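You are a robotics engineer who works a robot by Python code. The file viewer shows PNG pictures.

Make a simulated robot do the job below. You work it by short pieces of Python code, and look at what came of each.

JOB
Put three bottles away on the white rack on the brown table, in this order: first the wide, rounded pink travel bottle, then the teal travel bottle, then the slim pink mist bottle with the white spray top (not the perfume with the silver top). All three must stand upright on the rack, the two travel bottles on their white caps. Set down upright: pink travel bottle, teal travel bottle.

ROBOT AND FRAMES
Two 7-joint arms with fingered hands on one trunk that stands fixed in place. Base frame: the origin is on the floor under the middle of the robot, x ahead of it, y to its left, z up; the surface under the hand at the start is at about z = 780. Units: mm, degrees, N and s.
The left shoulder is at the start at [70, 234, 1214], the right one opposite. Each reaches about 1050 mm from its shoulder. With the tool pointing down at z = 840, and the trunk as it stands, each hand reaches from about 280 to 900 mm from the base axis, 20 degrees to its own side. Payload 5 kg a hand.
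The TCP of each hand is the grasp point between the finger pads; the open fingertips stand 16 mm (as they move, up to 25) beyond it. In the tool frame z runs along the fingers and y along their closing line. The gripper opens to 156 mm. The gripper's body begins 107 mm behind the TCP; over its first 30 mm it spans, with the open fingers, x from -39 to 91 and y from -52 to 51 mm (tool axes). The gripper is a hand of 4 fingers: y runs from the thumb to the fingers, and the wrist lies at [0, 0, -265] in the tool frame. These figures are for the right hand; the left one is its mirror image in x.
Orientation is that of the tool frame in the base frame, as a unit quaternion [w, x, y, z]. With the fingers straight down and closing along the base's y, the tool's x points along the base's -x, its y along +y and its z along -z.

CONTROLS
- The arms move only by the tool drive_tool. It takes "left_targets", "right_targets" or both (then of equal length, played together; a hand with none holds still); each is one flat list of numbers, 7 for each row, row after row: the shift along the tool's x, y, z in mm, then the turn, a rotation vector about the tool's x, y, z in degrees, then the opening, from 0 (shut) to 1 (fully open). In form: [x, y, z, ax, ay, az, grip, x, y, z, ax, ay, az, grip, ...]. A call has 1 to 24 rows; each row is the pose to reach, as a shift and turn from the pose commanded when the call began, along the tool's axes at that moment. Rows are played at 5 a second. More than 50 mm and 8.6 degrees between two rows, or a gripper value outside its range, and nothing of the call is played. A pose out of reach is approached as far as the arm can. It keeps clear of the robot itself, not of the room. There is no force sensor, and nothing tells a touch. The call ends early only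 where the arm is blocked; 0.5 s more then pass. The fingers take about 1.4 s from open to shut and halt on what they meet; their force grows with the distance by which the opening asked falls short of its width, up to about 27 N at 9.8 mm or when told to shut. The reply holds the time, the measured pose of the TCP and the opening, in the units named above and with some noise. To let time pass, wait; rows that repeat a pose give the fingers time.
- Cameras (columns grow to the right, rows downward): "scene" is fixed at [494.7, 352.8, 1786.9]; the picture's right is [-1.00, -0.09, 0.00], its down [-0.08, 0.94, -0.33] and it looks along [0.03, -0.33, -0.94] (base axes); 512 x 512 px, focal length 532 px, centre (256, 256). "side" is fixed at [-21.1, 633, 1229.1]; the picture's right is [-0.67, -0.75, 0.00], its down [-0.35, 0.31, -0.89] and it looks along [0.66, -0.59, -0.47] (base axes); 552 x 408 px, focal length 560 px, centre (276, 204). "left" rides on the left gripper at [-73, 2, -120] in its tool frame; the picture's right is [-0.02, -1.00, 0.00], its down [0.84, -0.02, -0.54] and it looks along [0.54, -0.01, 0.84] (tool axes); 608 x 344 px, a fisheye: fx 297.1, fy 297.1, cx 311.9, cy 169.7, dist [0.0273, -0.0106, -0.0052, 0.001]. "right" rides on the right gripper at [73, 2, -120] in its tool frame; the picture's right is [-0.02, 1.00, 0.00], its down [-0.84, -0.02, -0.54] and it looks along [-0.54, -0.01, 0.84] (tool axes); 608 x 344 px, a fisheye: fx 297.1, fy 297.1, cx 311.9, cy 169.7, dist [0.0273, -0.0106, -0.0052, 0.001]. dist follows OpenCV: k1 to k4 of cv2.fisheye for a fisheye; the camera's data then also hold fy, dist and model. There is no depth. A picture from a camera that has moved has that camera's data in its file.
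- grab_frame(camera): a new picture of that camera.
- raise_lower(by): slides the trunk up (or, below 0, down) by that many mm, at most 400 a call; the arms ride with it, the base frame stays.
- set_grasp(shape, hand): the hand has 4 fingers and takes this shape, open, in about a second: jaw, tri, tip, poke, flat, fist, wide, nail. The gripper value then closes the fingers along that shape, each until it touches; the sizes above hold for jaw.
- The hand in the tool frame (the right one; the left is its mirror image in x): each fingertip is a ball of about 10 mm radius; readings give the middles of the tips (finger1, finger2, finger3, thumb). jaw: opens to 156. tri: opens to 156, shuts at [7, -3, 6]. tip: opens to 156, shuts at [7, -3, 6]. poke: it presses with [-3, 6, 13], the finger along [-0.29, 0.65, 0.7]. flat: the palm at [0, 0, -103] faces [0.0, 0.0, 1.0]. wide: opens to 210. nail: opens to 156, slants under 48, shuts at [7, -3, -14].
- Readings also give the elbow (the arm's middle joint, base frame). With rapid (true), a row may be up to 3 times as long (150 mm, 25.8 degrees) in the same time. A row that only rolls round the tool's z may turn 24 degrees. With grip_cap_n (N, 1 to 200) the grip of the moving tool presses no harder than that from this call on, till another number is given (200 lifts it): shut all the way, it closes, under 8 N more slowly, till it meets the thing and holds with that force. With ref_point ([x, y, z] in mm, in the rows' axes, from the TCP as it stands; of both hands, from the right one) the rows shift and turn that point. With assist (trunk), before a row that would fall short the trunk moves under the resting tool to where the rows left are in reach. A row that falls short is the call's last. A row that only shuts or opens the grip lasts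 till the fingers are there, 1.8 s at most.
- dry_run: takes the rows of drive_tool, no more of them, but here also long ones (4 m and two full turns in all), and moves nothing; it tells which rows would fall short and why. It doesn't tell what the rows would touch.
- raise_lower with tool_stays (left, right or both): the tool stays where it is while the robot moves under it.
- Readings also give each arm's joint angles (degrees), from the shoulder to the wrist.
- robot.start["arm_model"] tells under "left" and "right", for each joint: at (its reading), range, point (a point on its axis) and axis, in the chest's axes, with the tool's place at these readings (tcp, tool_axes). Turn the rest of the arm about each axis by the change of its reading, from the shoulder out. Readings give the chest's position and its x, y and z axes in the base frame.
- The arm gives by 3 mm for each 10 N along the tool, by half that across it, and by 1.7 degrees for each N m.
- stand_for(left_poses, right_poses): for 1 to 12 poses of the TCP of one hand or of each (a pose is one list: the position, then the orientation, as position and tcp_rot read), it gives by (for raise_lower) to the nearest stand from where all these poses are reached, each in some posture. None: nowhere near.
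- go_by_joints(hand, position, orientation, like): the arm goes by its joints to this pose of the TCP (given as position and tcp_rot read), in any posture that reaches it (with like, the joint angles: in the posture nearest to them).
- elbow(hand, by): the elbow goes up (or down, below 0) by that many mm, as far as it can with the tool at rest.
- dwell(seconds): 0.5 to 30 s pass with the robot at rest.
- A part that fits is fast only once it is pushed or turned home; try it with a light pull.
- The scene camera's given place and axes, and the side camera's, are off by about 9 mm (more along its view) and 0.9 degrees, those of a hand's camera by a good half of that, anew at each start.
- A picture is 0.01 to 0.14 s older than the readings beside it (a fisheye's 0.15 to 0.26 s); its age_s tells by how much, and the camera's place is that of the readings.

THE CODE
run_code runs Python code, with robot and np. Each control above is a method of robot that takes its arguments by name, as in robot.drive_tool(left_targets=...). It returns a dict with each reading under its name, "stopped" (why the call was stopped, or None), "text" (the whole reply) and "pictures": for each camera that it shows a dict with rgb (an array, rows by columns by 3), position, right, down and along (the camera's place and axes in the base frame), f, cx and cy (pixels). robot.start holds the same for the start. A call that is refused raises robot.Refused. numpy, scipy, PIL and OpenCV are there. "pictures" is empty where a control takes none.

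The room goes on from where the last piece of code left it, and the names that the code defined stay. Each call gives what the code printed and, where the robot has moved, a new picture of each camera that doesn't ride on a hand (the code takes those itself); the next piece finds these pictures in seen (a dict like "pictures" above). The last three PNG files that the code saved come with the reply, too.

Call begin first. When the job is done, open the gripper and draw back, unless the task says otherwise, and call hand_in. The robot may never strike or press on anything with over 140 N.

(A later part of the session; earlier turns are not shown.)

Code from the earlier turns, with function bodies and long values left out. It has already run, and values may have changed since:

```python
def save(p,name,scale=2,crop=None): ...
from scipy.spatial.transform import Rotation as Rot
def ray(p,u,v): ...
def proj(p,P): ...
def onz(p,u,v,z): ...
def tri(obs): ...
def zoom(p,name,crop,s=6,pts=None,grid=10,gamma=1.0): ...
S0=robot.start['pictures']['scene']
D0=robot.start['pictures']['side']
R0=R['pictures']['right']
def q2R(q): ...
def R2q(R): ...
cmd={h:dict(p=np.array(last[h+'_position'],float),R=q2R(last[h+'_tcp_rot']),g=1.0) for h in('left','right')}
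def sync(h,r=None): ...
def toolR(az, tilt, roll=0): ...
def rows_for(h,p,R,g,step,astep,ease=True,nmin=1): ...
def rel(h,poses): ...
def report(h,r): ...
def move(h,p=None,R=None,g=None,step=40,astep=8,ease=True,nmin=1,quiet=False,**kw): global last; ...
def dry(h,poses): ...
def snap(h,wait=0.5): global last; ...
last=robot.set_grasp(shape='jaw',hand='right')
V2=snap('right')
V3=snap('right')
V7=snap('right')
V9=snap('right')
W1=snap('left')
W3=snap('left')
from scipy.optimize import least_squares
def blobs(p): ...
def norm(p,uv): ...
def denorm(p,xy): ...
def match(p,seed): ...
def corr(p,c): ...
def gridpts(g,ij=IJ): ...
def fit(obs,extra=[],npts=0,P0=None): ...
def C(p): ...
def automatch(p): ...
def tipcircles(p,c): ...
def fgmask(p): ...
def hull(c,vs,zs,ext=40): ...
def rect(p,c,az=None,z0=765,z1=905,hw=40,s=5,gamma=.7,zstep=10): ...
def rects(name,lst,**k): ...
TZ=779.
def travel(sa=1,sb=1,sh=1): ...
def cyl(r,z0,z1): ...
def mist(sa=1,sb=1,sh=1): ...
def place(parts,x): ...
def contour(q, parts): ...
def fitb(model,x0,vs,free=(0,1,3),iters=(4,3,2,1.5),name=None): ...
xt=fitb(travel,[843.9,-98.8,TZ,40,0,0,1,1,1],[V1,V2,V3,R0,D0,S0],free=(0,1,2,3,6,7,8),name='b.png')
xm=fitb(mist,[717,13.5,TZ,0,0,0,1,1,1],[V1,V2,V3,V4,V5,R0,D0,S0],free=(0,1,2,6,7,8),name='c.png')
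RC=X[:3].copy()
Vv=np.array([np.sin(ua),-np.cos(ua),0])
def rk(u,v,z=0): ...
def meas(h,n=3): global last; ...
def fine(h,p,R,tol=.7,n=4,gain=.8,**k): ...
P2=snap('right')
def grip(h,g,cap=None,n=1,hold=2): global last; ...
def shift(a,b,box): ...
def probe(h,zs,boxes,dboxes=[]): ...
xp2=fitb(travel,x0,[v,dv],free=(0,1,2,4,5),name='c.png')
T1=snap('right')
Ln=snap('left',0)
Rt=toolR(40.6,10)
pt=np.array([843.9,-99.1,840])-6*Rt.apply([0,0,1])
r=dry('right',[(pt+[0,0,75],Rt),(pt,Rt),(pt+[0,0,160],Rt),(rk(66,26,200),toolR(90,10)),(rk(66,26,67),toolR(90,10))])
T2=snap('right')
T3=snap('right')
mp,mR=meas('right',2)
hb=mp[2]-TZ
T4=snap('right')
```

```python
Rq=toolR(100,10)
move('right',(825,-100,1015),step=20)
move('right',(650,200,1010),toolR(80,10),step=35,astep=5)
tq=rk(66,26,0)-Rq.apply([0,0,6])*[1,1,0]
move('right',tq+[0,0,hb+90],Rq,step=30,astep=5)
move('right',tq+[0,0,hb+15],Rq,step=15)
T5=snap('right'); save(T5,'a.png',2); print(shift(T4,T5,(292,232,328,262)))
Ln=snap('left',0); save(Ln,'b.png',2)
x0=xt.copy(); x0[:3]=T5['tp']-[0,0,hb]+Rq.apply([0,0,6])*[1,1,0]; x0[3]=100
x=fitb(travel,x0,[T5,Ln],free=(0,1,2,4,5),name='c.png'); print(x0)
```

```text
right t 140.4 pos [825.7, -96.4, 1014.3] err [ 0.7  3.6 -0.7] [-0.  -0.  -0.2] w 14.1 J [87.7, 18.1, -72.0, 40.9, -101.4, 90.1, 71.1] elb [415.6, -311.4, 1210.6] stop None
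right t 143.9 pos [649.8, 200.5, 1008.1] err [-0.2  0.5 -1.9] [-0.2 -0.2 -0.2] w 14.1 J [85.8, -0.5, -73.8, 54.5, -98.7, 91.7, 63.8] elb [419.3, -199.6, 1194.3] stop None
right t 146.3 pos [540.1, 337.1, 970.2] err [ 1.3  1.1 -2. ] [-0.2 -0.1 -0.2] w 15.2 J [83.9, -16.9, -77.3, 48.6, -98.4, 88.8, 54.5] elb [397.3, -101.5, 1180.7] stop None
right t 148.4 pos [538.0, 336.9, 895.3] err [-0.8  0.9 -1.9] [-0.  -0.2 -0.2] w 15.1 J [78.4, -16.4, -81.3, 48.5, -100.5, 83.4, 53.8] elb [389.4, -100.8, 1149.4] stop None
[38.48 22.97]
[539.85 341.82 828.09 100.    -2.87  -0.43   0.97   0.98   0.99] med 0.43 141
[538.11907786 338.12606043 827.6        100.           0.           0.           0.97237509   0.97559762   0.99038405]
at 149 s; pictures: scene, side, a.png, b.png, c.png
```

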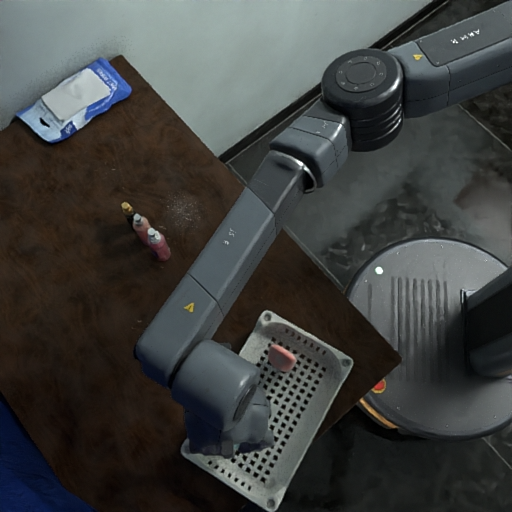

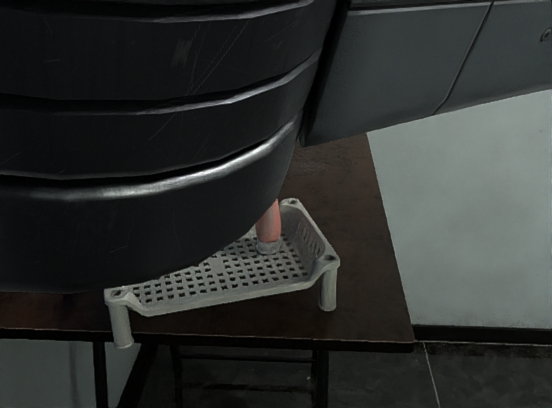

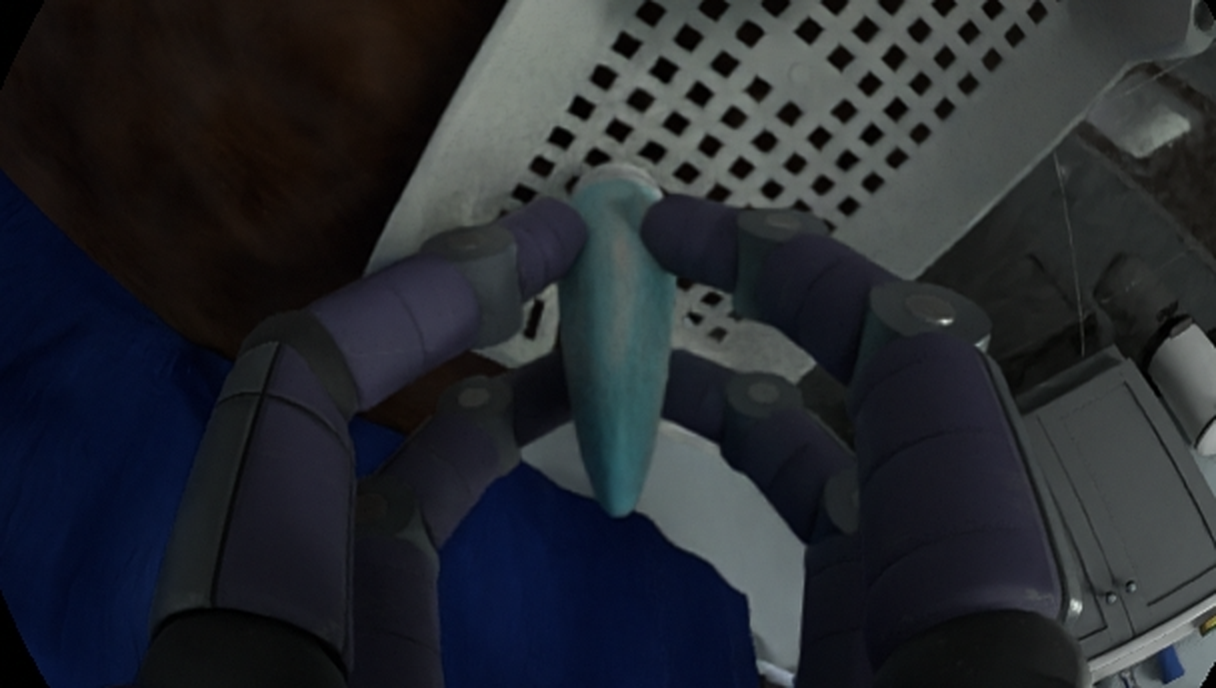

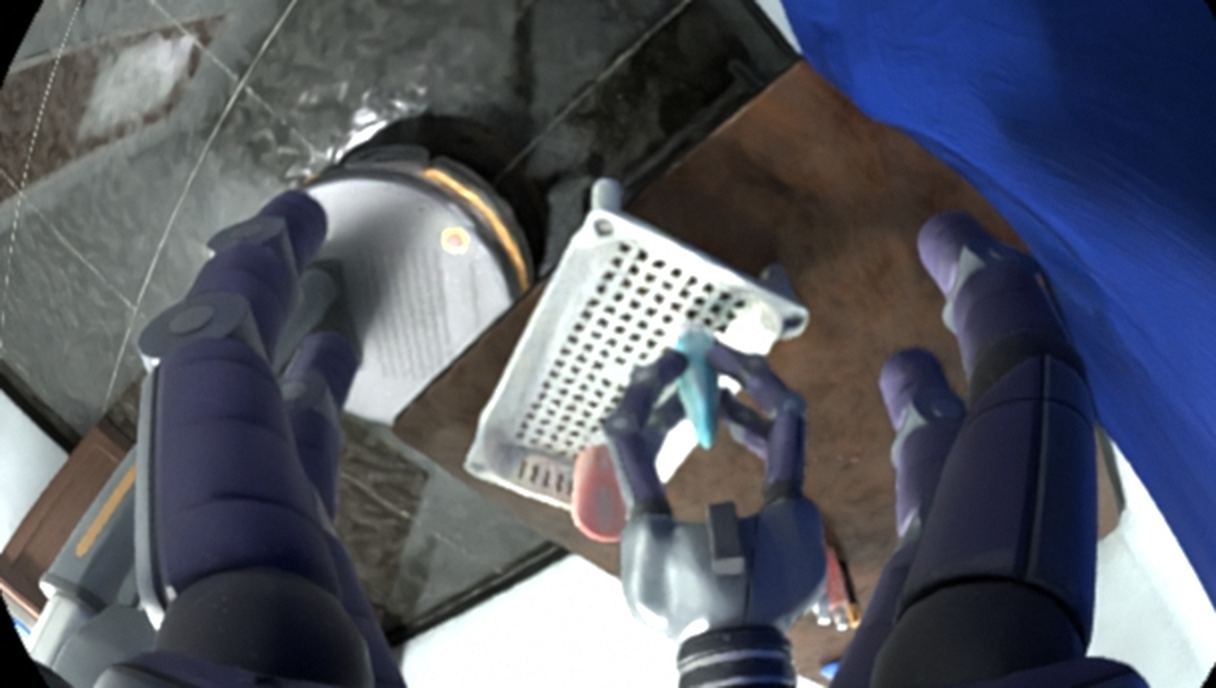

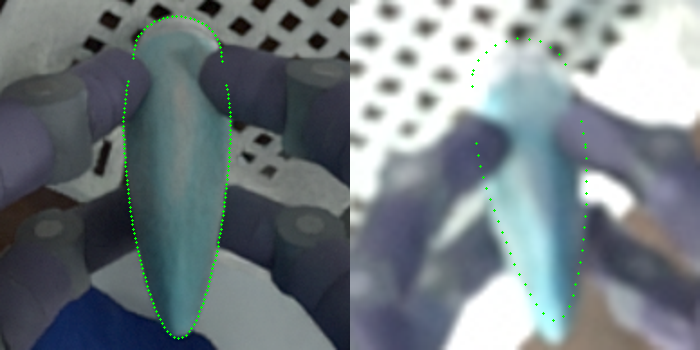

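```python
print(last['left_position'],last['chest position'])
move('right',tq+[0,0,hb+5],Rq,step=5)
v,dv=probe('right',[886,884.5,883.5,882.5,881.5],[(295,235,325,262),(300,10,420,75)],[(290,240,345,315)])
```

```text
[482.1, 509.6, 1090.7] [0.5, 0.8, 1210.2]
right t 150.0 pos [538.7, 337.2, 886.6] err [-0.1  1.2 -0.6] [-0.  -0.2 -0.2] w 15.2 J [77.7, -16.4, -81.9, 48.3, -100.8, 82.6, 53.7] elb [390.7, -105.4, 1145.9] stop None
886 [538.3, 336.0, 885.9] [array([0.11, 0.05], dtype=float32), array([0.3 , 1.31], dtype=float32)] [array([ 0.05, -0.01], dtype=float32)] 5.8
884.5 [538.7, 336.4, 884.4] [array([0.5 , 0.92], dtype=float32), array([1.26, 1.35], dtype=float32)] [array([ 0.01, -0.  ], dtype=float32)] 5.8
883.5 [539.4, 337.1, 882.9] [array([0.51, 1.15], dtype=float32), array([2.28, 2.69], dtype=float32)] [array([ 0.04, -0.02], dtype=float32)] 5.8
882.5 [540.1, 336.8, 880.7] [array([0.29, 1.85], dtype=float32), array([2.98, 3.03], dtype=float32)] [array([ 0.02, -0.  ], dtype=float32)] 5.9
881.5 [540.1, 336.8, 880.7] [array([0.3 , 1.87], dtype=float32), array([3.06, 3.15], dtype=float32)] [array([ 0.03, -0.02], dtype=float32)] 5.9
at 157 s; pictures: scene, side
```

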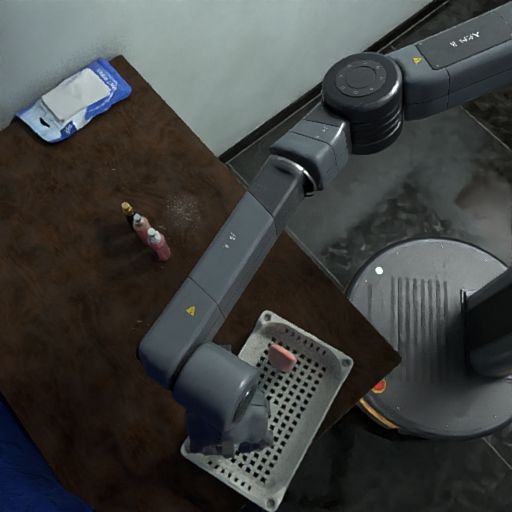

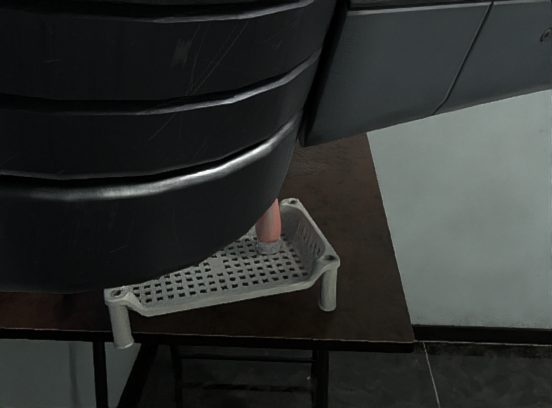

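```python
v,dv=probe('right',[880.5,879.5],[(295,235,325,262),(300,10,420,75)],[(290,240,345,315)])
save(v,'a.png',2)
```

```text
880.5 [539.2, 336.5, 879.8] [array([-0.3 ,  0.09], dtype=float32), array([-1.11,  0.36], dtype=float32)] [array([-0.01,  0.02], dtype=float32)] 5.9
879.5 [539.2, 336.8, 879.6] [array([-0.77,  0.13], dtype=float32), array([-0.86,  0.14], dtype=float32)] [array([0.  , 0.03], dtype=float32)] 5.9
at 160 s; pictures: scene, side, a.png
```

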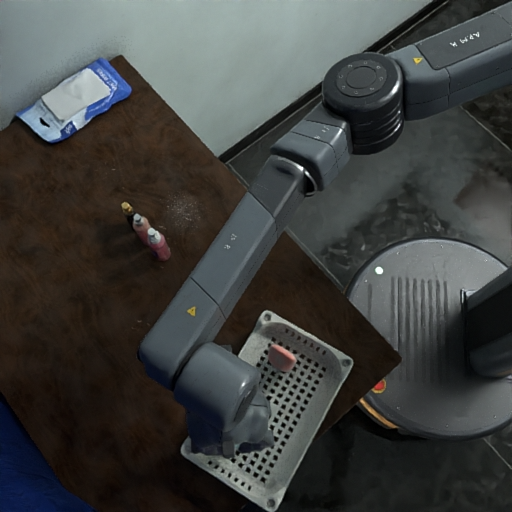

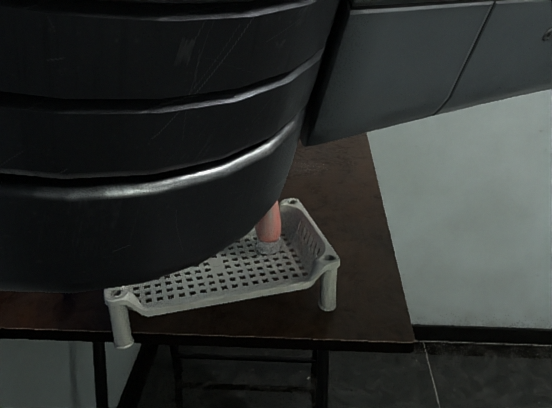

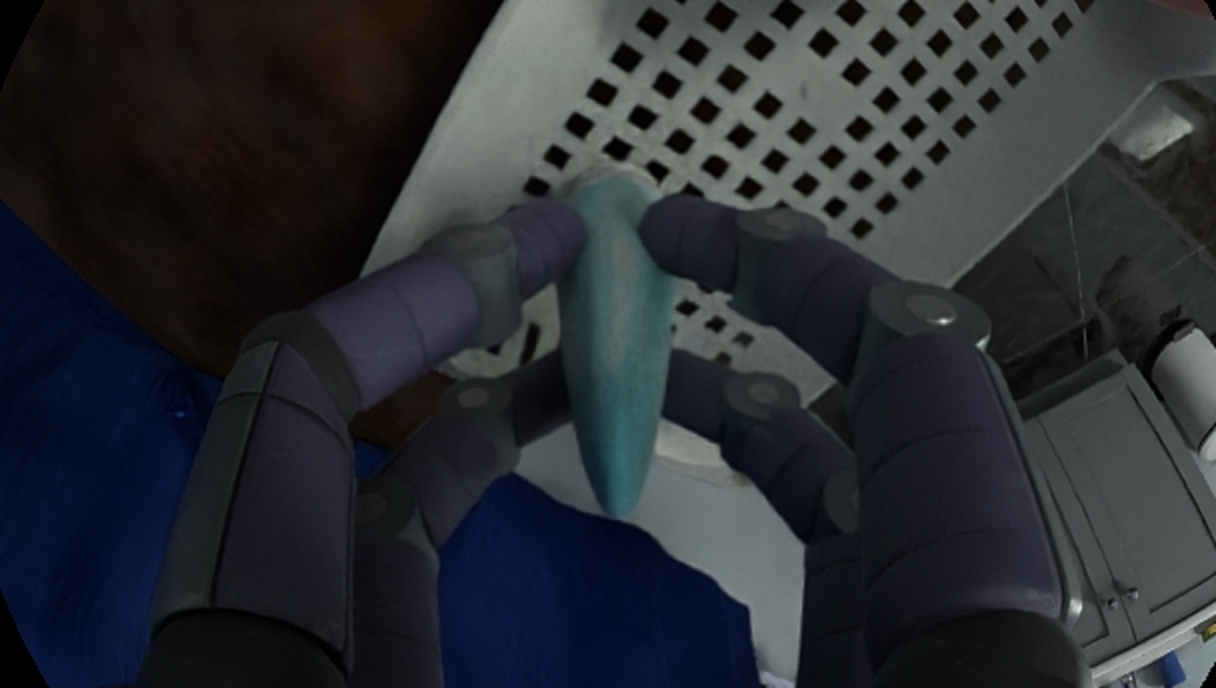

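```python
p=cmd['right']['p'].copy();p[2]=881; move('right',p,step=2)
grip('right',0,cap=4,hold=2)
grip('right',.14,n=6)
v=snap('right')
grip('right',.26,n=5)
v=snap('right'); save(v,'a.png',2)
```

```text
right t 160.6 pos [539.3, 336.6, 879.7] err [ 0.5  0.6 -1.3] [-0.2 -0.2 -0.2] w 14.9 J [77.3, -16.5, -82.2, 47.9, -100.9, 82.2, 53.4] elb [392.5, -103.2, 1142.8] stop None
w 15.4 [[21.7, 16.4, 6.2], [-22.4, 15.9, 5.6], [-21.4, -16.5, 6.8], [22.8, -16.1, 6.0]] [539.2, 336.7, 879.9] None
w 21.6 [[21.2, 19.9, 5.9], [-22.1, 19.7, 6.3], [-22.8, -19.8, 7.3], [22.2, -21.2, 6.0]] [538.6, 337.4, 880.1] None
w 39.0 [[22.4, 29.6, 7.1], [-22.3, 28.7, 5.9], [-22.4, -28.6, 7.2], [22.2, -29.3, 6.8]] [538.6, 337.4, 880.1] None
at 167 s; pictures: scene, side, a.png
```

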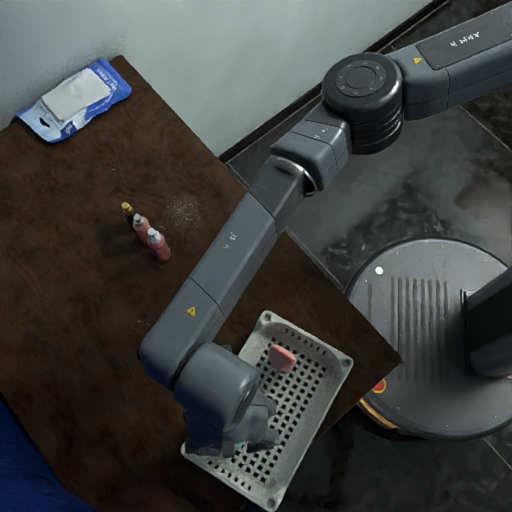

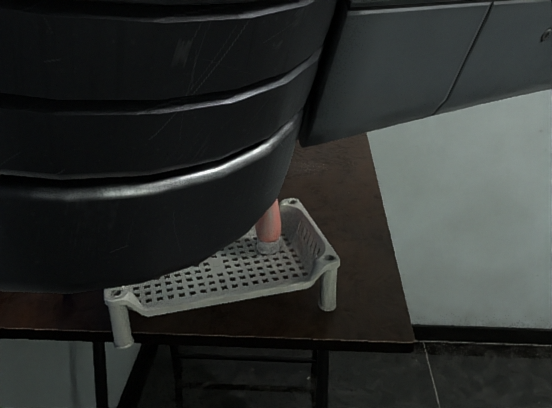

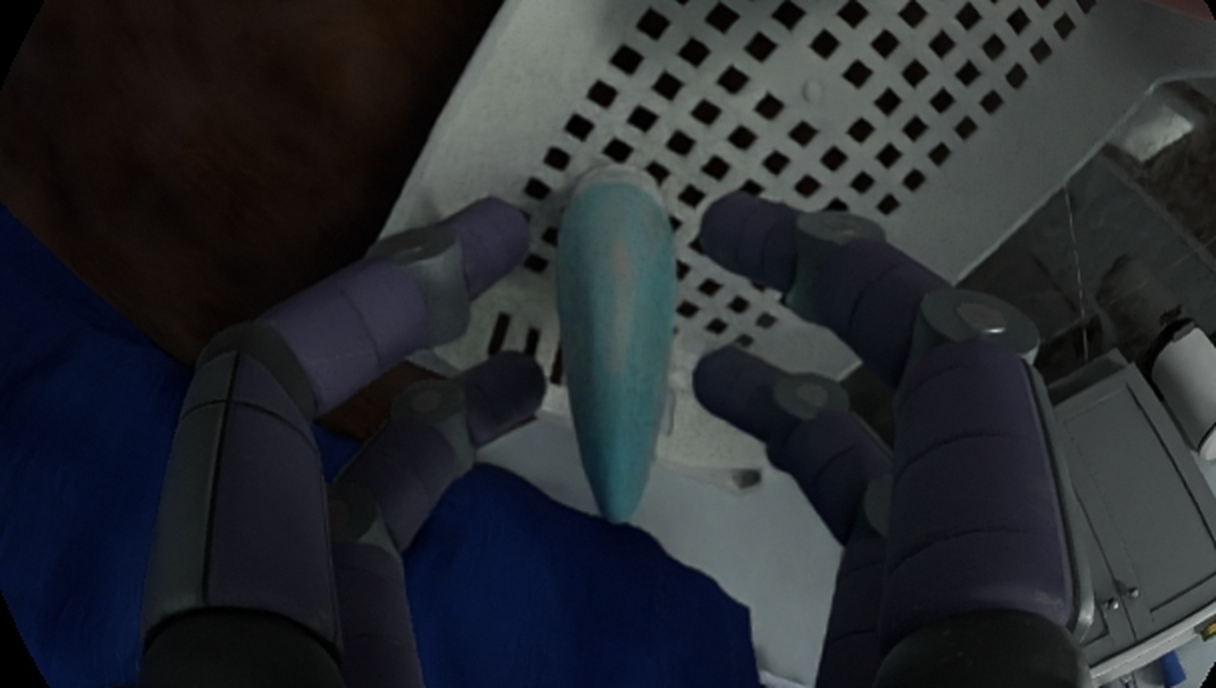

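```python
move('right',cmd['right']['p']+[0,0,110],step=12)
move('right',(620,200,1010),toolR(110,5),g=1)
v=snap('right'); Ln=snap('left',0); save(v,'a.png',2)
x0[:3]=[538.5,338,814]
xt2=fitb(travel,x0,[v,Ln,snap('scene',0)],free=(0,1,3),name='c.png')
def lines(p,name,crop,s,H):
    pts=[]
    for vv,z in H: pts+=list(proj(C(p),[rk(u,vv,z) for u in range(-90,91,15)]))
    zoom(p,name,crop,s,pts=pts,grid=20)
# side wall outer silhouettes
for nm,p,uv in [('V7',V7,(409,150)),('S0',S0,(310,442)),('W3',W3,(280,29.5)),('D0top',D0,(220,295)),('V9',V9,(220,195)),('W1',W1,(250,211))]:
    o,d=ray(C(p),*uv)
    print(nm,[ (z,round(float((o+d*(RC[2]+z-o[2])/d[2]-RC)@Vv),1)) for z in (10,20,25,30)])
```

```text
right t 170.4 pos [538.9, 338.4, 990.1] err [ 0.1  2.4 -0.9] [-0.1 -0.1 -0.2] w 39.0 J [85.9, -17.2, -77.0, 48.2, -96.8, 89.8, 54.7] elb [395.3, -96.2, 1192.3] stop None
right t 172.1 pos [619.9, 202.1, 1009.0] err [-0.1  2.1 -1. ] [ 0.2  0.1 -0. ] w 126.4 J [87.8, -2.9, -76.2, 53.5, -96.0, 96.7, 35.9] elb [416.8, -181.4, 1201.7] stop None
[538.8  339.34 814.    99.36   0.     0.     0.97   0.98   0.99] med 0.39 100
V7 [(10, -96.3), (20, -92.2), (25, -90.1), (30, -88.1)]
S0 [(10, -89.2), (20, -88.4), (25, -88.0), (30, -87.6)]
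W3 [(10, -90.4), (20, -93.0), (25, -94.2), (30, -95.5)]
D0top [(10, -78.3), (20, -91.6), (25, -98.2), (30, -104.8)]
V9 [(10, -97.7), (20, -89.1), (25, -84.8), (30, -80.5)]
W1 [(10, -98.1), (20, -89.0), (25, -84.4), (30, -79.9)]
at 173 s; pictures: scene, side, a.png, c.png
```

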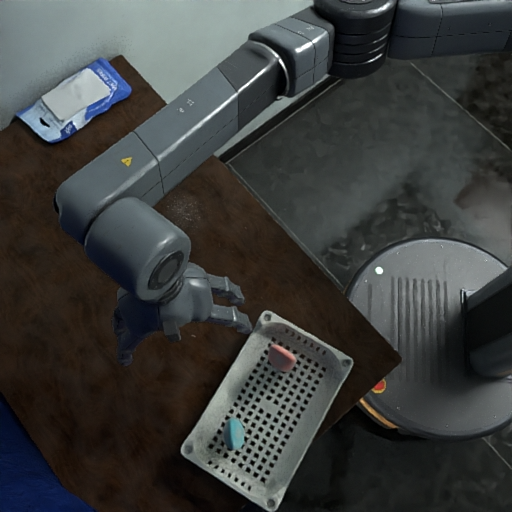

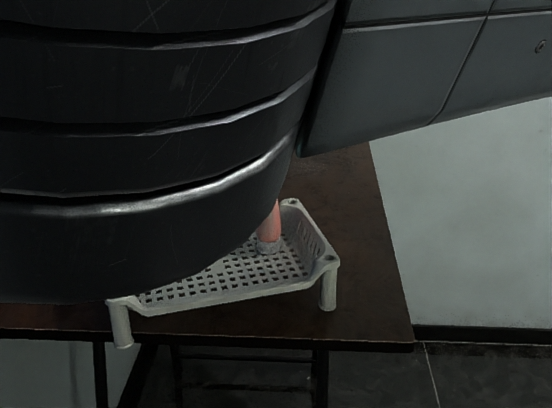

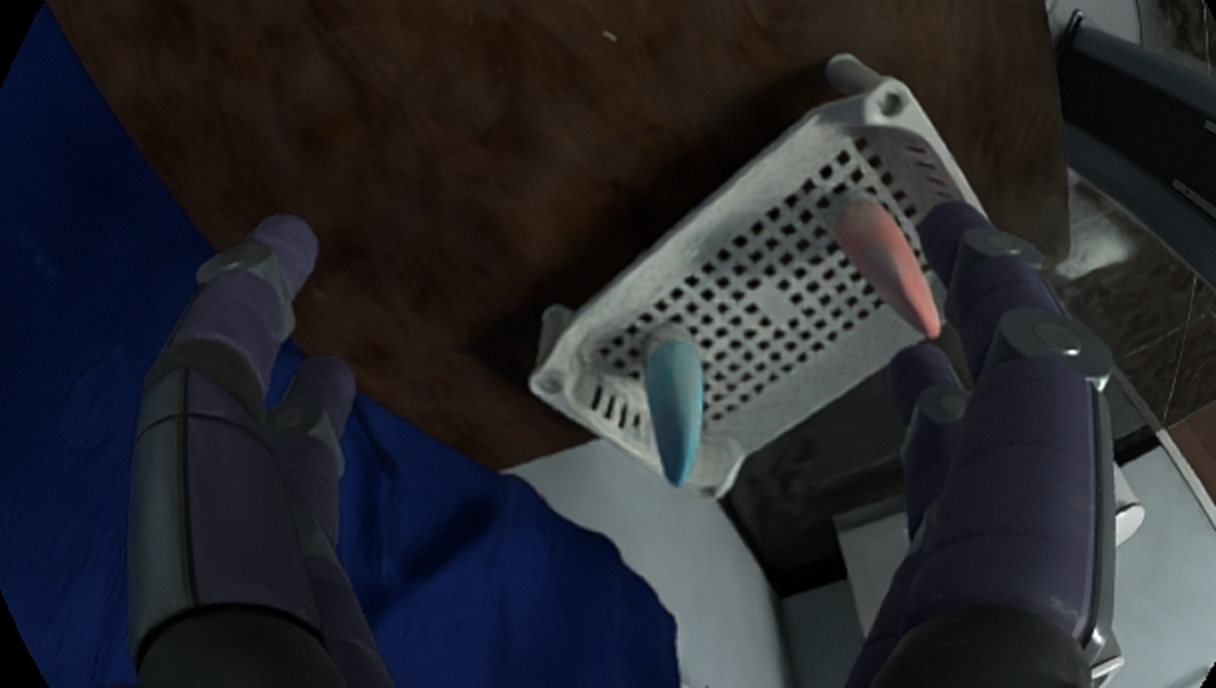

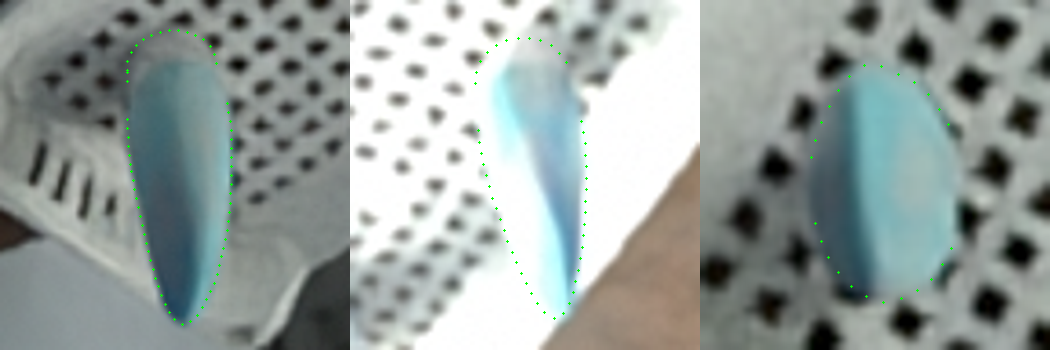

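```python
AM=robot.start['arm_model']
def fk(h,J,chest=None):
    m=AM[h];chest=np.array(last['chest position'] if chest is None else chest);R=np.eye(3);t=np.zeros(3);pts=[];ax=[]
    for i in range(7):
        p=np.array(m['point'][i]);a=np.array(m['axis'][i]);a=a/np.linalg.norm(a);pts.append(R@p+t+chest);ax.append(R@a)
        Ri=Rot.from_rotvec(a*(J[i]-m['at'][i]),degrees=True).as_matrix();t=t+R@(p-Ri@p);R=R@Ri
    return R@np.array(m['tcp'])+t+chest,Rot.from_matrix(R@np.array(m['tool_axes']).T),np.array(pts),np.array(ax)
def armpts(h,J):
    p,R,P,A=fk(h,J);w=P[5];f=P[4]+A[4]*((w-P[4])@A[4]);return P[1],P[3],f,w
print(fk('right',last['right_joint angles'])[0],last['right_position'])
Rm=toolR(-8,70,180); pm=np.array([717.1,14,779+47])-6*Rm.apply([0,0,1]); print(pm)
for az,uv in((10,(30,-28)),(0,(15,-27)),(-15,(0,-26))):
    Rz=toolR(az,70,180); q=rk(*uv,47)-6*Rz.apply([0,0,1])
    print(az,q.round())
    dry('right',[((600,-60,1020),toolR(170,0)),((640,-20,1000),Rm),((640,25,860),Rm),(pm,Rm),(pm+[-30,10,170],Rm),(q+[0,0,150],Rz),(q,Rz)])
```

```text
[ 619.63207016  202.76631077 1009.75764323] [620.2, 202.2, 1008.8]
[711.51671442  14.78467962 828.05212086]
10 [469. 327. 863.]
right hand would fall short: row 7 (row 7: joint 2, 5 at its end (1 is at the shoulder); short by 7.0 mm and 0.0 degrees; the last pose is in reach with the trunk moved by -50.0 mm; with assist the robot looks for a place from which the rows are in reach)
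right fingertips at the last pose, as now bent (base frame): [[497.0, 243.0, 881.0], [483.0, 241.0, 840.0], [452.0, 414.0, 840.0], [468.0, 417.0, 882.0]]
0 [463. 314. 863.]
right hand would fall short: row 7 (row 7: the arm would meet the robot's body; short by 93.0 mm and 0.0 degrees; the last pose is in reach with the trunk moved by -100.0 mm; with assist the robot looks for a place from which the rows are in reach)
right fingertips at the last pose, as now bent (base frame): [[476.0, 227.0, 881.0], [462.0, 227.0, 840.0], [462.0, 403.0, 840.0], [478.0, 403.0, 882.0]]
-15 [458. 302. 863.]
right hand would fall short: row 6, 7 (row 6: joint 2, 6 at its end (1 is at the shoulder); short by 55.0 mm and 1.0 degrees; no clear posture reaches the last pose from here; it does with the tool turned by [6.0, 9.0, 10.0] degrees about the base axes; with assist the robot looks for a place from which the rows are in reach)
right fingertips at the last pose, as now bent (base frame): [[448.0, 214.0, 881.0], [433.0, 218.0, 840.0], [479.0, 388.0, 840.0], [495.0, 384.0, 882.0]]
at 173 s; pictures: scene, side
```

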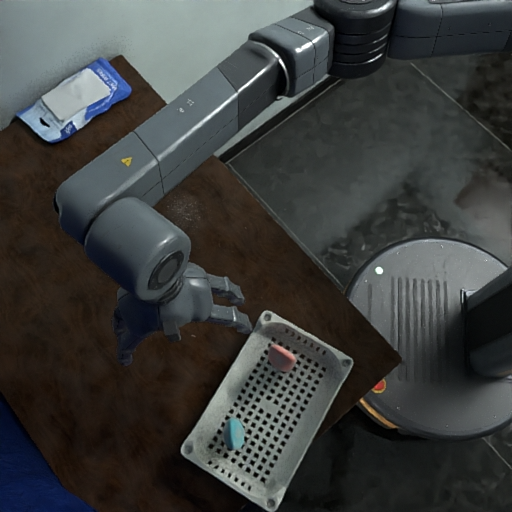

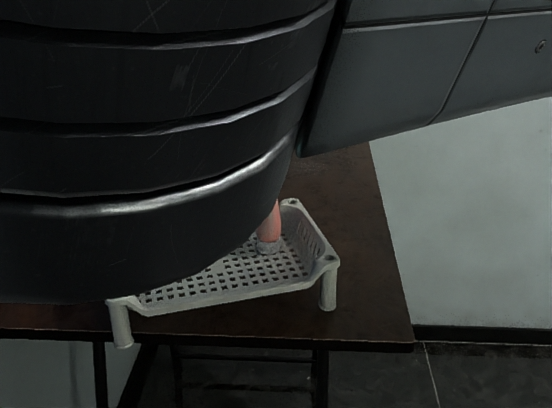

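```python
def ik(h,p,R,J0,ez=None,chest=None):
    lo,hi=np.array(AM[h]['range']).T
    def res(J):
        a,b,P,A=fk(h,J,chest); r=[a-p,(b*R.inv()).as_rotvec(degrees=True)*5,(J-J0)*.001]
        if ez is not None: r.append([(P[3][2]-ez)*.1])
        return np.concatenate(r)
    s=least_squares(res,np.clip(J0,lo+1,hi-1),bounds=(lo,hi)); return s.x,np.linalg.norm(s.fun[:6])
def segd(a,b,Q):
    t=np.clip((Q-a)@(b-a)/((b-a)@(b-a)),0,1); return np.linalg.norm(Q-a-t[:,None]*(b-a),axis=1).min()
OB=dict(pink=np.vstack(place(travel(),xp2)),teal=np.vstack(place(travel(),xt2)),
 rack=np.array([rk(u,vv,41) for u in(-135,-120,120,135) for vv in range(-90,91,15)]+[rk(u,vv,20) for u in range(-120,121,15) for vv in(-90,90)]),cam=np.array([[-21.,633,1229]]))
def clear(h,J,chest=None):
    p,R,P,A=fk(h,J,chest);w=P[5];f=P[4]+A[4]*((w-P[4])@A[4]);palm=p+R.apply([0,0,-130])
    segs=[(P[1],P[3],65),(P[3],f,52),(f,w+(w-f)*.3,52),(w,palm,52)]
    return {k:int(min(segd(a,b,Q)-r for a,b,r in segs)) for k,Q in OB.items()},'elb',P[3].round(),'fore',f.round(),'wr',w.round()
Rm=toolR(-8,70); pm=np.array([717.1,14,779+47])-6*Rm.apply([0,0,1])
Rz=toolR(-26,70); q=rk(-3,-25,47)-6*Rz.apply([0,0,1])
for p_,R_ in((pm,Rm),(pm+[-70,10,25],Rm),(q,Rz)):
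    J=np.array(last['left_joint angles'])
    for ez in(1250,1200,1150,1100,1050,1000,950):
        J,e=ik('left',p_,R_,J,ez); print(ez,round(e,1),J.round(),clear('left',J))
dry('left',[((520,400,1090),toolR(10,0)),((650,200,1090),toolR(-15,45)),((650,25,1000),Rm),((650,25,860),Rm),(pm,Rm),(pm+[-30,10,190],Rm),(q+[0,0,150],Rz),(q,Rz)]);
```

```text
1250 2.4 [ 111.    0. -147.  104. -164.   65.   55.] ({'pink': 83, 'teal': 211, 'rack': 42, 'cam': 344}, 'elb', array([ 408.,  218., 1307.]), 'fore', array([471., -10., 956.]), 'wr', array([465.,  47., 919.]))
1200 2.6 [ 111.    0. -147.  103. -164.   65.   55.] ({'pink': 83, 'teal': 211, 'rack': 42, 'cam': 344}, 'elb', array([ 408.,  217., 1307.]), 'fore', array([471., -11., 955.]), 'wr', array([465.,  46., 919.]))
1150 2.9 [ 111.    0. -147.  103. -164.   65.   55.] ({'pink': 83, 'teal': 211, 'rack': 42, 'cam': 344}, 'elb', array([ 408.,  217., 1306.]), 'fore', array([471., -11., 955.]), 'wr', array([465.,  46., 918.]))
1100 3.6 [ 110.    0. -147.  103. -164.   65.   55.] ({'pink': 84, 'teal': 212, 'rack': 42, 'cam': 344}, 'elb', array([ 409.,  219., 1305.]), 'fore', array([472., -12., 955.]), 'wr', array([465.,  45., 918.]))
1050 4.4 [ 110.    1. -146.  103. -164.   65.   54.] ({'pink': 85, 'teal': 213, 'rack': 43, 'cam': 344}, 'elb', array([ 409.,  221., 1303.]), 'fore', array([472., -12., 955.]), 'wr', array([465.,  44., 918.]))
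1000 5.3 [ 110.    1. -146.  103. -164.   65.   53.] ({'pink': 86, 'teal': 214, 'rack': 44, 'cam': 344}, 'elb', array([ 410.,  224., 1302.]), 'fore', array([472., -13., 956.]), 'wr', array([465.,  43., 918.]))
950 6.3 [ 110.    2. -145.  103. -164.   65.   53.] ({'pink': 87, 'teal': 215, 'rack': 45, 'cam': 344}, 'elb', array([ 410.,  226., 1300.]), 'fore', array([473., -14., 956.]), 'wr', array([465.,  42., 918.]))
1250 1.5 [ 115.    4. -144.  117. -164.   73.   54.] ({'pink': 98, 'teal': 222, 'rack': 45, 'cam': 344}, 'elb', array([ 401.,  240., 1330.]), 'fore', array([401.,   1., 980.]), 'wr', array([395.,  58., 943.]))
1200 2.4 [ 114.    5. -144.  117. -164.   74.   54.] ({'pink': 99, 'teal': 223, 'rack': 46, 'cam': 344}, 'elb', array([ 401.,  243., 1328.]), 'fore', array([401.,   0., 981.]), 'wr', array([395.,  56., 943.]))
1150 3.4 [ 114.    5. -144.  117. -164.   74.   53.] ({'pink': 100, 'teal': 224, 'rack': 46, 'cam': 344}, 'elb', array([ 402.,  245., 1327.]), 'fore', array([402.,  -1., 981.]), 'wr', array([395.,  55., 943.]))
1100 4.3 [ 114.    6. -143.  117. -164.   74.   53.] ({'pink': 101, 'teal': 225, 'rack': 47, 'cam': 344}, 'elb', array([ 402.,  248., 1325.]), 'fore', array([402.,  -1., 982.]), 'wr', array([395.,  54., 944.]))
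1050 5.3 [ 113.    6. -143.  117. -164.   74.   52.] ({'pink': 103, 'teal': 225, 'rack': 48, 'cam': 344}, 'elb', array([ 403.,  251., 1323.]), 'fore', array([403.,  -2., 983.]), 'wr', array([395.,  53., 944.]))
1000 6.3 [ 113.    6. -142.  117. -164.   74.   51.] ({'pink': 103, 'teal': 226, 'rack': 48, 'cam': 344}, 'elb', array([ 404.,  254., 1321.]), 'fore', array([403.,  -3., 983.]), 'wr', array([395.,  52., 944.]))
950 7.3 [ 113.    7. -142.  117. -164.   74.   50.] ({'pink': 104, 'teal': 227, 'rack': 49, 'cam': 344}, 'elb', array([ 404.,  256., 1319.]), 'fore', array([404.,  -3., 984.]), 'wr', array([395.,  51., 944.]))
1250 0.0 [  60.  112. -108.  129. -116.  -22.  -89.] ({'pink': 112, 'teal': 126, 'rack': 44, 'cam': 0}, 'elb', array([ -22.,  572., 1250.]), 'fore', array([264., 469., 955.]), 'wr', array([234., 409., 954.]))
1200 0.0 [  86.  120. -125.  134. -153.  -10.  -56.] ({'pink': 112, 'teal': 126, 'rack': 44, 'cam': 41}, 'elb', array([ -84.,  552., 1200.]), 'fore', array([270., 454., 989.]), 'wr', array([234., 409., 954.]))
1150 0.8 [  89.  122. -126.  136. -164.   -8.  -46.] ({'pink': 112, 'teal': 126, 'rack': 44, 'cam': 53}, 'elb', array([ -93.,  547., 1192.]), 'fore', array([270., 445., 997.]), 'wr', array([234., 408., 953.]))
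1100 1.7 [  89.  122. -127.  136. -164.   -8.  -46.] ({'pink': 111, 'teal': 126, 'rack': 43, 'cam': 54}, 'elb', array([ -93.,  546., 1190.]), 'fore', array([270., 445., 996.]), 'wr', array([234., 407., 952.]))
1050 2.5 [  90.  122. -127.  136. -164.   -8.  -47.] ({'pink': 111, 'teal': 126, 'rack': 42, 'cam': 55}, 'elb', array([ -94.,  546., 1188.]), 'fore', array([269., 444., 995.]), 'wr', array([234., 407., 951.]))
1000 3.4 [  90.  122. -128.  136. -164.   -7.  -47.] ({'pink': 110, 'teal': 125, 'rack': 42, 'cam': 56}, 'elb', array([ -95.,  546., 1187.]), 'fore', array([269., 444., 994.]), 'wr', array([234., 406., 951.]))
950 4.3 [  91.  122. -128.  136. -164.   -7.  -47.] ({'pink': 110, 'teal': 125, 'rack': 41, 'cam': 58}, 'elb', array([ -95.,  545., 1185.]), 'fore', array([269., 444., 993.]), 'wr', array([234., 406., 950.]))
left hand would fall short: row 2, 3, 4, 5, 6, 7 (row 2: the arm would meet the other arm; short by 35.0 mm and 7.0 degrees; another posture of the arm reaches the last pose; with assist the robot looks for a place from which the rows are in reach)
left fingertips at the last pose, as now bent (base frame): [[509.0, 373.0, 882.0], [495.0, 379.0, 841.0], [418.0, 221.0, 841.0], [432.0, 214.0, 882.0]]
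at 173 s; pictures: scene, side
```

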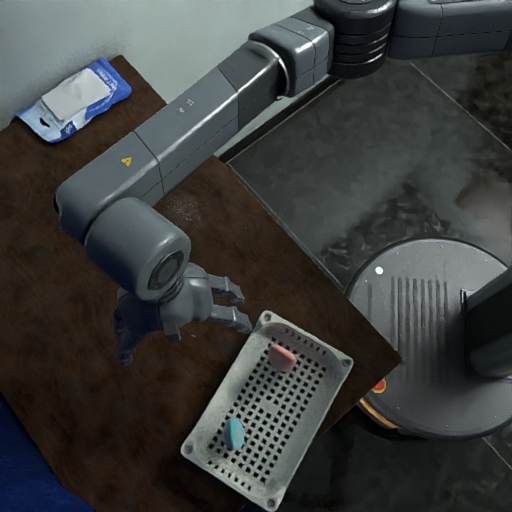

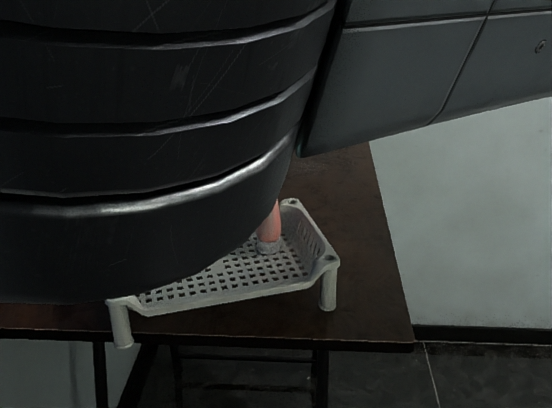

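```python
Rm=toolR(-8,70,180); pm=np.array([717.1,14,779+47])-6*Rm.apply([0,0,1])
J=np.array(last['right_joint angles'])
J1,e=ik('right',np.array([620,-40,1020.]),toolR(170,0),J);print(J1.round())
for t in (20,40,55,70):
    J1,e=ik('right',np.array([640,-20,1000.]),toolR(-8,t,180),J1);print(t,round(e,1),J1.round(),clear('right',J1))
Rz=toolR(15,70,180); q=rk(32,-28,47)-6*Rz.apply([0,0,1])
for nm,p_,R_ in(('pick',pm,Rm),('pre',pm+[-60,10,22],Rm),('place',q,Rz)):
  for dz in (0,-80):
    J=J1.copy()
    for ez in(1200,1100,1000):
        ch=np.array([0,0,1210+dz]);J,e=ik('right',p_,R_,J,ez+dz,ch); print(nm,dz,ez,round(e,1),J.round(),clear('right',J,ch))
```

```text
[ 87.  31. -76.  83. -94. 102. -29.]
20 0.0 [  88.   32.  -79.   95. -110.   92.  -22.] ({'pink': 264, 'teal': 342, 'rack': 262, 'cam': 788}, 'elb', array([ 384., -395., 1201.]), 'fore', array([ 606.,  -40., 1270.]), 'wr', array([ 550.,   -7., 1249.]))
40 0.0 [  89.   35.  -84.  110. -129.   89.   -9.] ({'pink': 234, 'teal': 323, 'rack': 232, 'cam': 734}, 'elb', array([ 375., -410., 1205.]), 'fore', array([ 521.,  -15., 1246.]), 'wr', array([ 472.,    4., 1203.]))
55 0.0 [  89.   35.  -89.  118. -146.   91.   -0.] ({'pink': 212, 'teal': 308, 'rack': 206, 'cam': 711}, 'elb', array([ 375., -410., 1203.]), 'fore', array([ 464.,    4., 1207.]), 'wr', array([ 425.,   10., 1152.]))
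70 0.0 [  89.   33.  -97.  123. -164.   95.    8.] ({'pink': 190, 'teal': 294, 'rack': 178, 'cam': 704}, 'elb', array([ 381., -399., 1198.]), 'fore', array([ 418.,   21., 1154.]), 'wr', array([ 394.,   15., 1091.]))
pick 0 1200 0.0 [  91.   10. -123.   94. -163.   81.   31.] ({'pink': 80, 'teal': 196, 'rack': 45, 'cam': 742}, 'elb', array([ 421., -270., 1200.]), 'fore', array([490.,  82., 973.]), 'wr', array([465.,  49., 919.]))
pick 0 1100 1.2 [  90.   11. -121.   94. -164.   81.   30.] ({'pink': 81, 'teal': 196, 'rack': 44, 'cam': 742}, 'elb', array([ 420., -274., 1194.]), 'fore', array([491.,  82., 974.]), 'wr', array([466.,  51., 919.]))
pick 0 1000 2.5 [  90.   11. -121.   94. -164.   82.   30.] ({'pink': 80, 'teal': 195, 'rack': 43, 'cam': 742}, 'elb', array([ 420., -274., 1193.]), 'fore', array([491.,  82., 975.]), 'wr', array([466.,  52., 919.]))
pick -80 1200 0.1 [  91.   19. -111.  102. -164.   84.   19.] ({'pink': 93, 'teal': 210, 'rack': 45, 'cam': 749}, 'elb', array([ 412., -321., 1126.]), 'fore', array([490.,  69., 979.]), 'wr', array([465.,  49., 919.]))
pick -80 1100 1.6 [  91.   19. -110.  102. -164.   85.   19.] ({'pink': 93, 'teal': 210, 'rack': 44, 'cam': 749}, 'elb', array([ 411., -322., 1123.]), 'fore', array([491.,  69., 980.]), 'wr', array([466.,  50., 920.]))
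pick -80 1000 3.1 [  90.   20. -110.  102. -164.   85.   18.] ({'pink': 93, 'teal': 209, 'rack': 44, 'cam': 749}, 'elb', array([ 411., -323., 1121.]), 'fore', array([492.,  69., 981.]), 'wr', array([467.,  51., 921.]))
pre 0 1200 0.0 [  91.   12. -119.  104. -164.   90.   30.] ({'pink': 92, 'teal': 213, 'rack': 43, 'cam': 690}, 'elb', array([ 419., -281., 1200.]), 'fore', array([430.,  91., 996.]), 'wr', array([405.,  59., 941.]))
pre 0 1100 1.3 [  91.   12. -119.  104. -164.   90.   30.] ({'pink': 91, 'teal': 213, 'rack': 43, 'cam': 690}, 'elb', array([ 419., -282., 1197.]), 'fore', array([431.,  91., 996.]), 'wr', array([406.,  61., 941.]))
pre 0 1000 2.6 [  90.   13. -118.  104. -164.   90.   30.] ({'pink': 91, 'teal': 212, 'rack': 42, 'cam': 690}, 'elb', array([ 419., -282., 1196.]), 'fore', array([431.,  92., 997.]), 'wr', array([406.,  62., 942.]))
pre -80 1200 0.1 [  91.   20. -108.  111. -164.   93.   19.] ({'pink': 96, 'teal': 220, 'rack': 43, 'cam': 698}, 'elb', array([ 410., -327., 1124.]), 'fore', array([ 430.,   78., 1001.]), 'wr', array([405.,  59., 941.]))
pre -80 1100 1.6 [  90.   21. -107.  111. -164.   93.   18.] ({'pink': 95, 'teal': 219, 'rack': 43, 'cam': 698}, 'elb', array([ 410., -328., 1122.]), 'fore', array([ 431.,   78., 1002.]), 'wr', array([406.,  60., 942.]))
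pre -80 1000 3.1 [  90.   21. -107.  111. -164.   93.   18.] ({'pink': 95, 'teal': 218, 'rack': 43, 'cam': 698}, 'elb', array([ 410., -329., 1119.]), 'fore', array([ 432.,   79., 1004.]), 'wr', array([406.,  61., 943.]))
place 0 1200 0.5 [  86.  -23. -114.   91. -162.   91.   25.] ({'pink': 69, 'teal': 127, 'rack': 29, 'cam': 427}, 'elb', array([ 380.,  -69., 1177.]), 'fore', array([ 243.,  297., 1012.]), 'wr', array([230., 264., 954.]))
place 0 1100 0.6 [  84.  -22. -113.   91. -164.   92.   23.] ({'pink': 70, 'teal': 127, 'rack': 29, 'cam': 428}, 'elb', array([ 382.,  -75., 1164.]), 'fore', array([ 244.,  296., 1013.]), 'wr', array([230., 265., 954.]))
place 0 1000 1.6 [  84.  -22. -113.   91. -164.   92.   23.] ({'pink': 70, 'teal': 127, 'rack': 29, 'cam': 427}, 'elb', array([ 382.,  -75., 1163.]), 'fore', array([ 244.,  296., 1013.]), 'wr', array([229., 266., 954.]))
place -80 1200 0.0 [  90.  -18. -105.   97. -160.   95.   17.] ({'pink': 70, 'teal': 127, 'rack': 29, 'cam': 433}, 'elb', array([ 394.,  -94., 1120.]), 'fore', array([ 246.,  289., 1015.]), 'wr', array([230., 264., 954.]))
place -80 1100 0.8 [  86.  -17. -103.   98. -164.   96.   14.] ({'pink': 70, 'teal': 127, 'rack': 29, 'cam': 435}, 'elb', array([ 396., -103., 1098.]), 'fore', array([ 247.,  286., 1016.]), 'wr', array([230., 265., 954.]))
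place -80 1000 1.9 [  85.  -17. -102.   98. -164.   96.   13.] ({'pink': 70, 'teal': 127, 'rack': 30, 'cam': 435}, 'elb', array([ 396., -103., 1096.]), 'fore', array([ 248.,  286., 1017.]), 'wr', array([230., 265., 955.]))
at 173 s; pictures: none, as the robot has not moved
```

```python
def fingers(p,R,yt):
    out=[]
    for sx in(-22,22):
        for sy in(-1,1):
            K=np.array([[sx,sy*yt,6],[sx,sy*(yt+17),-8],[sx,sy*(yt*.8+37),-47],[sx,sy*42,-105],[sx,sy*35,-135]])
            for a,b,r in zip(K[:-1],K[1:],(11,13,14,18)): out.append((p+R.apply(a),p+R.apply(b),r))
    return out
def fclear(p,R,yt,O): return {k:int(min(segd(a,b,Q)-r for a,b,r in fingers(p,R,yt))) for k,Q in O.items() if k!='cam'}
for az in(10,15,20,25):
    for uv in((20,-28),(32,-28),(42,-30),(50,-32)):
        Rz=toolR(az,70,180); q=rk(*uv,46)-6*Rz.apply([0,0,1])
        print(az,uv,fclear(q,Rz,33,OB),'gap teal',int(segd(rk(*uv,0),rk(*uv,75),OB['teal'])-16))
OT=dict(perf=cyl(14.5,0,90)+[748.7,-13.3,779],rack=OB['rack'])
for az in(-15,-8,0):
    Rm=toolR(az,70,180); pm=np.array([717.1,14,779+46])-6*Rm.apply([0,0,1]); print(az,fclear(pm,Rm,25,OT),fclear(pm,Rm,36,OT))
```

```text
10 (20, -28) {'pink': 12, 'teal': 41, 'rack': 1} gap teal 38
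10 (32, -28) {'pink': 20, 'teal': 36, 'rack': 2} gap teal 31
10 (42, -30) {'pink': 29, 'teal': 29, 'rack': 2} gap teal 27
10 (50, -32) {'pink': 37, 'teal': 25, 'rack': 0} gap teal 26
15 (20, -28) {'pink': 7, 'teal': 44, 'rack': 1} gap teal 38
15 (32, -28) {'pink': 17, 'teal': 33, 'rack': 2} gap teal 31
15 (42, -30) {'pink': 24, 'teal': 26, 'rack': 0} gap teal 27
15 (50, -32) {'pink': 31, 'teal': 22, 'rack': 0} gap teal 26
20 (20, -28) {'pink': 4, 'teal': 41, 'rack': 1} gap teal 38
20 (32, -28) {'pink': 11, 'teal': 30, 'rack': 1} gap teal 31
20 (42, -30) {'pink': 18, 'teal': 23, 'rack': 0} gap teal 27
20 (50, -32) {'pink': 26, 'teal': 19, 'rack': 0} gap teal 26
25 (20, -28) {'pink': -1, 'teal': 38, 'rack': 0} gap teal 38
25 (32, -28) {'pink': 5, 'teal': 27, 'rack': 0} gap teal 31
25 (42, -30) {'pink': 14, 'teal': 21, 'rack': 0} gap teal 27
25 (50, -32) {'pink': 22, 'teal': 16, 'rack': 0} gap teal 26
-15 {'perf': 6, 'rack': 75} {'perf': 10, 'rack': 75}
-8 {'perf': 3, 'rack': 77} {'perf': 6, 'rack': 77}
0 {'perf': 0, 'rack': 86} {'perf': 1, 'rack': 86}
at 173 s; pictures: none, as the robot has not moved
```

```python
Rm=toolR(139,0); pm=np.array([717.1,14,779+64])-Rm.apply([22,0,6]); print(pm,fclear(pm,Rm,25,OT),fclear(pm,Rm,36,OT))
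for az in(140,147,154,161):
    for uv in((-10,-26),(-3,-26),(4,-28)):
        Rz=toolR(az,0); q=rk(*uv,64)-Rz.apply([22,0,6]); print(az,uv,fclear(q,Rz,33,OB))
move('right',pm+[0,0,150],Rm,g=.33)
move('right',pm+[0,0,75],Rm,step=20)
M1=snap('right'); save(M1,'a.png',2)
x=fitb(mist,xm,[M1,V3,V2,P2,T1],free=(0,1,6),name='b.png')
```

```text
[700.49638924  28.43329864 849.        ] {'perf': 24, 'rack': 175} {'perf': 30, 'rack': 175}
140 (-10, -26) {'pink': 23, 'teal': 21, 'rack': 34}
140 (-3, -26) {'pink': 26, 'teal': 17, 'rack': 35}
140 (4, -28) {'pink': 31, 'teal': 16, 'rack': 34}
147 (-10, -26) {'pink': 17, 'teal': 26, 'rack': 36}
147 (-3, -26) {'pink': 19, 'teal': 22, 'rack': 35}
147 (4, -28) {'pink': 25, 'teal': 21, 'rack': 35}
154 (-10, -26) {'pink': 10, 'teal': 31, 'rack': 37}
154 (-3, -26) {'pink': 13, 'teal': 28, 'rack': 37}
154 (4, -28) {'pink': 19, 'teal': 27, 'rack': 36}
161 (-10, -26) {'pink': 4, 'teal': 37, 'rack': 36}
161 (-3, -26) {'pink': 8, 'teal': 34, 'rack': 36}
161 (4, -28) {'pink': 14, 'teal': 33, 'rack': 35}
right t 174.8 pos [700.9, 31.3, 998.2] err [ 0.4  2.9 -0.8] [-0.  -0.1 -0.1] w 58.7 J [88.7, 13.3, -78.8, 57.3, -97.1, 98.4, -5.5] elb [419.5, -283.0, 1204.7] stop None
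right t 176.6 pos [699.0, 29.2, 924.4] err [-1.5  0.8  0.4] [-0.1 -0.1 -0.2] w 50.6 J [83.6, 14.1, -81.3, 58.4, -99.2, 92.8, -5.2] elb [417.7, -289.5, 1174.5] stop None
[717.55  13.43 778.     0.     0.     0.     0.97   1.01   1.01] med 0.49 350
at 177 s; pictures: scene, side, a.png, b.png
```

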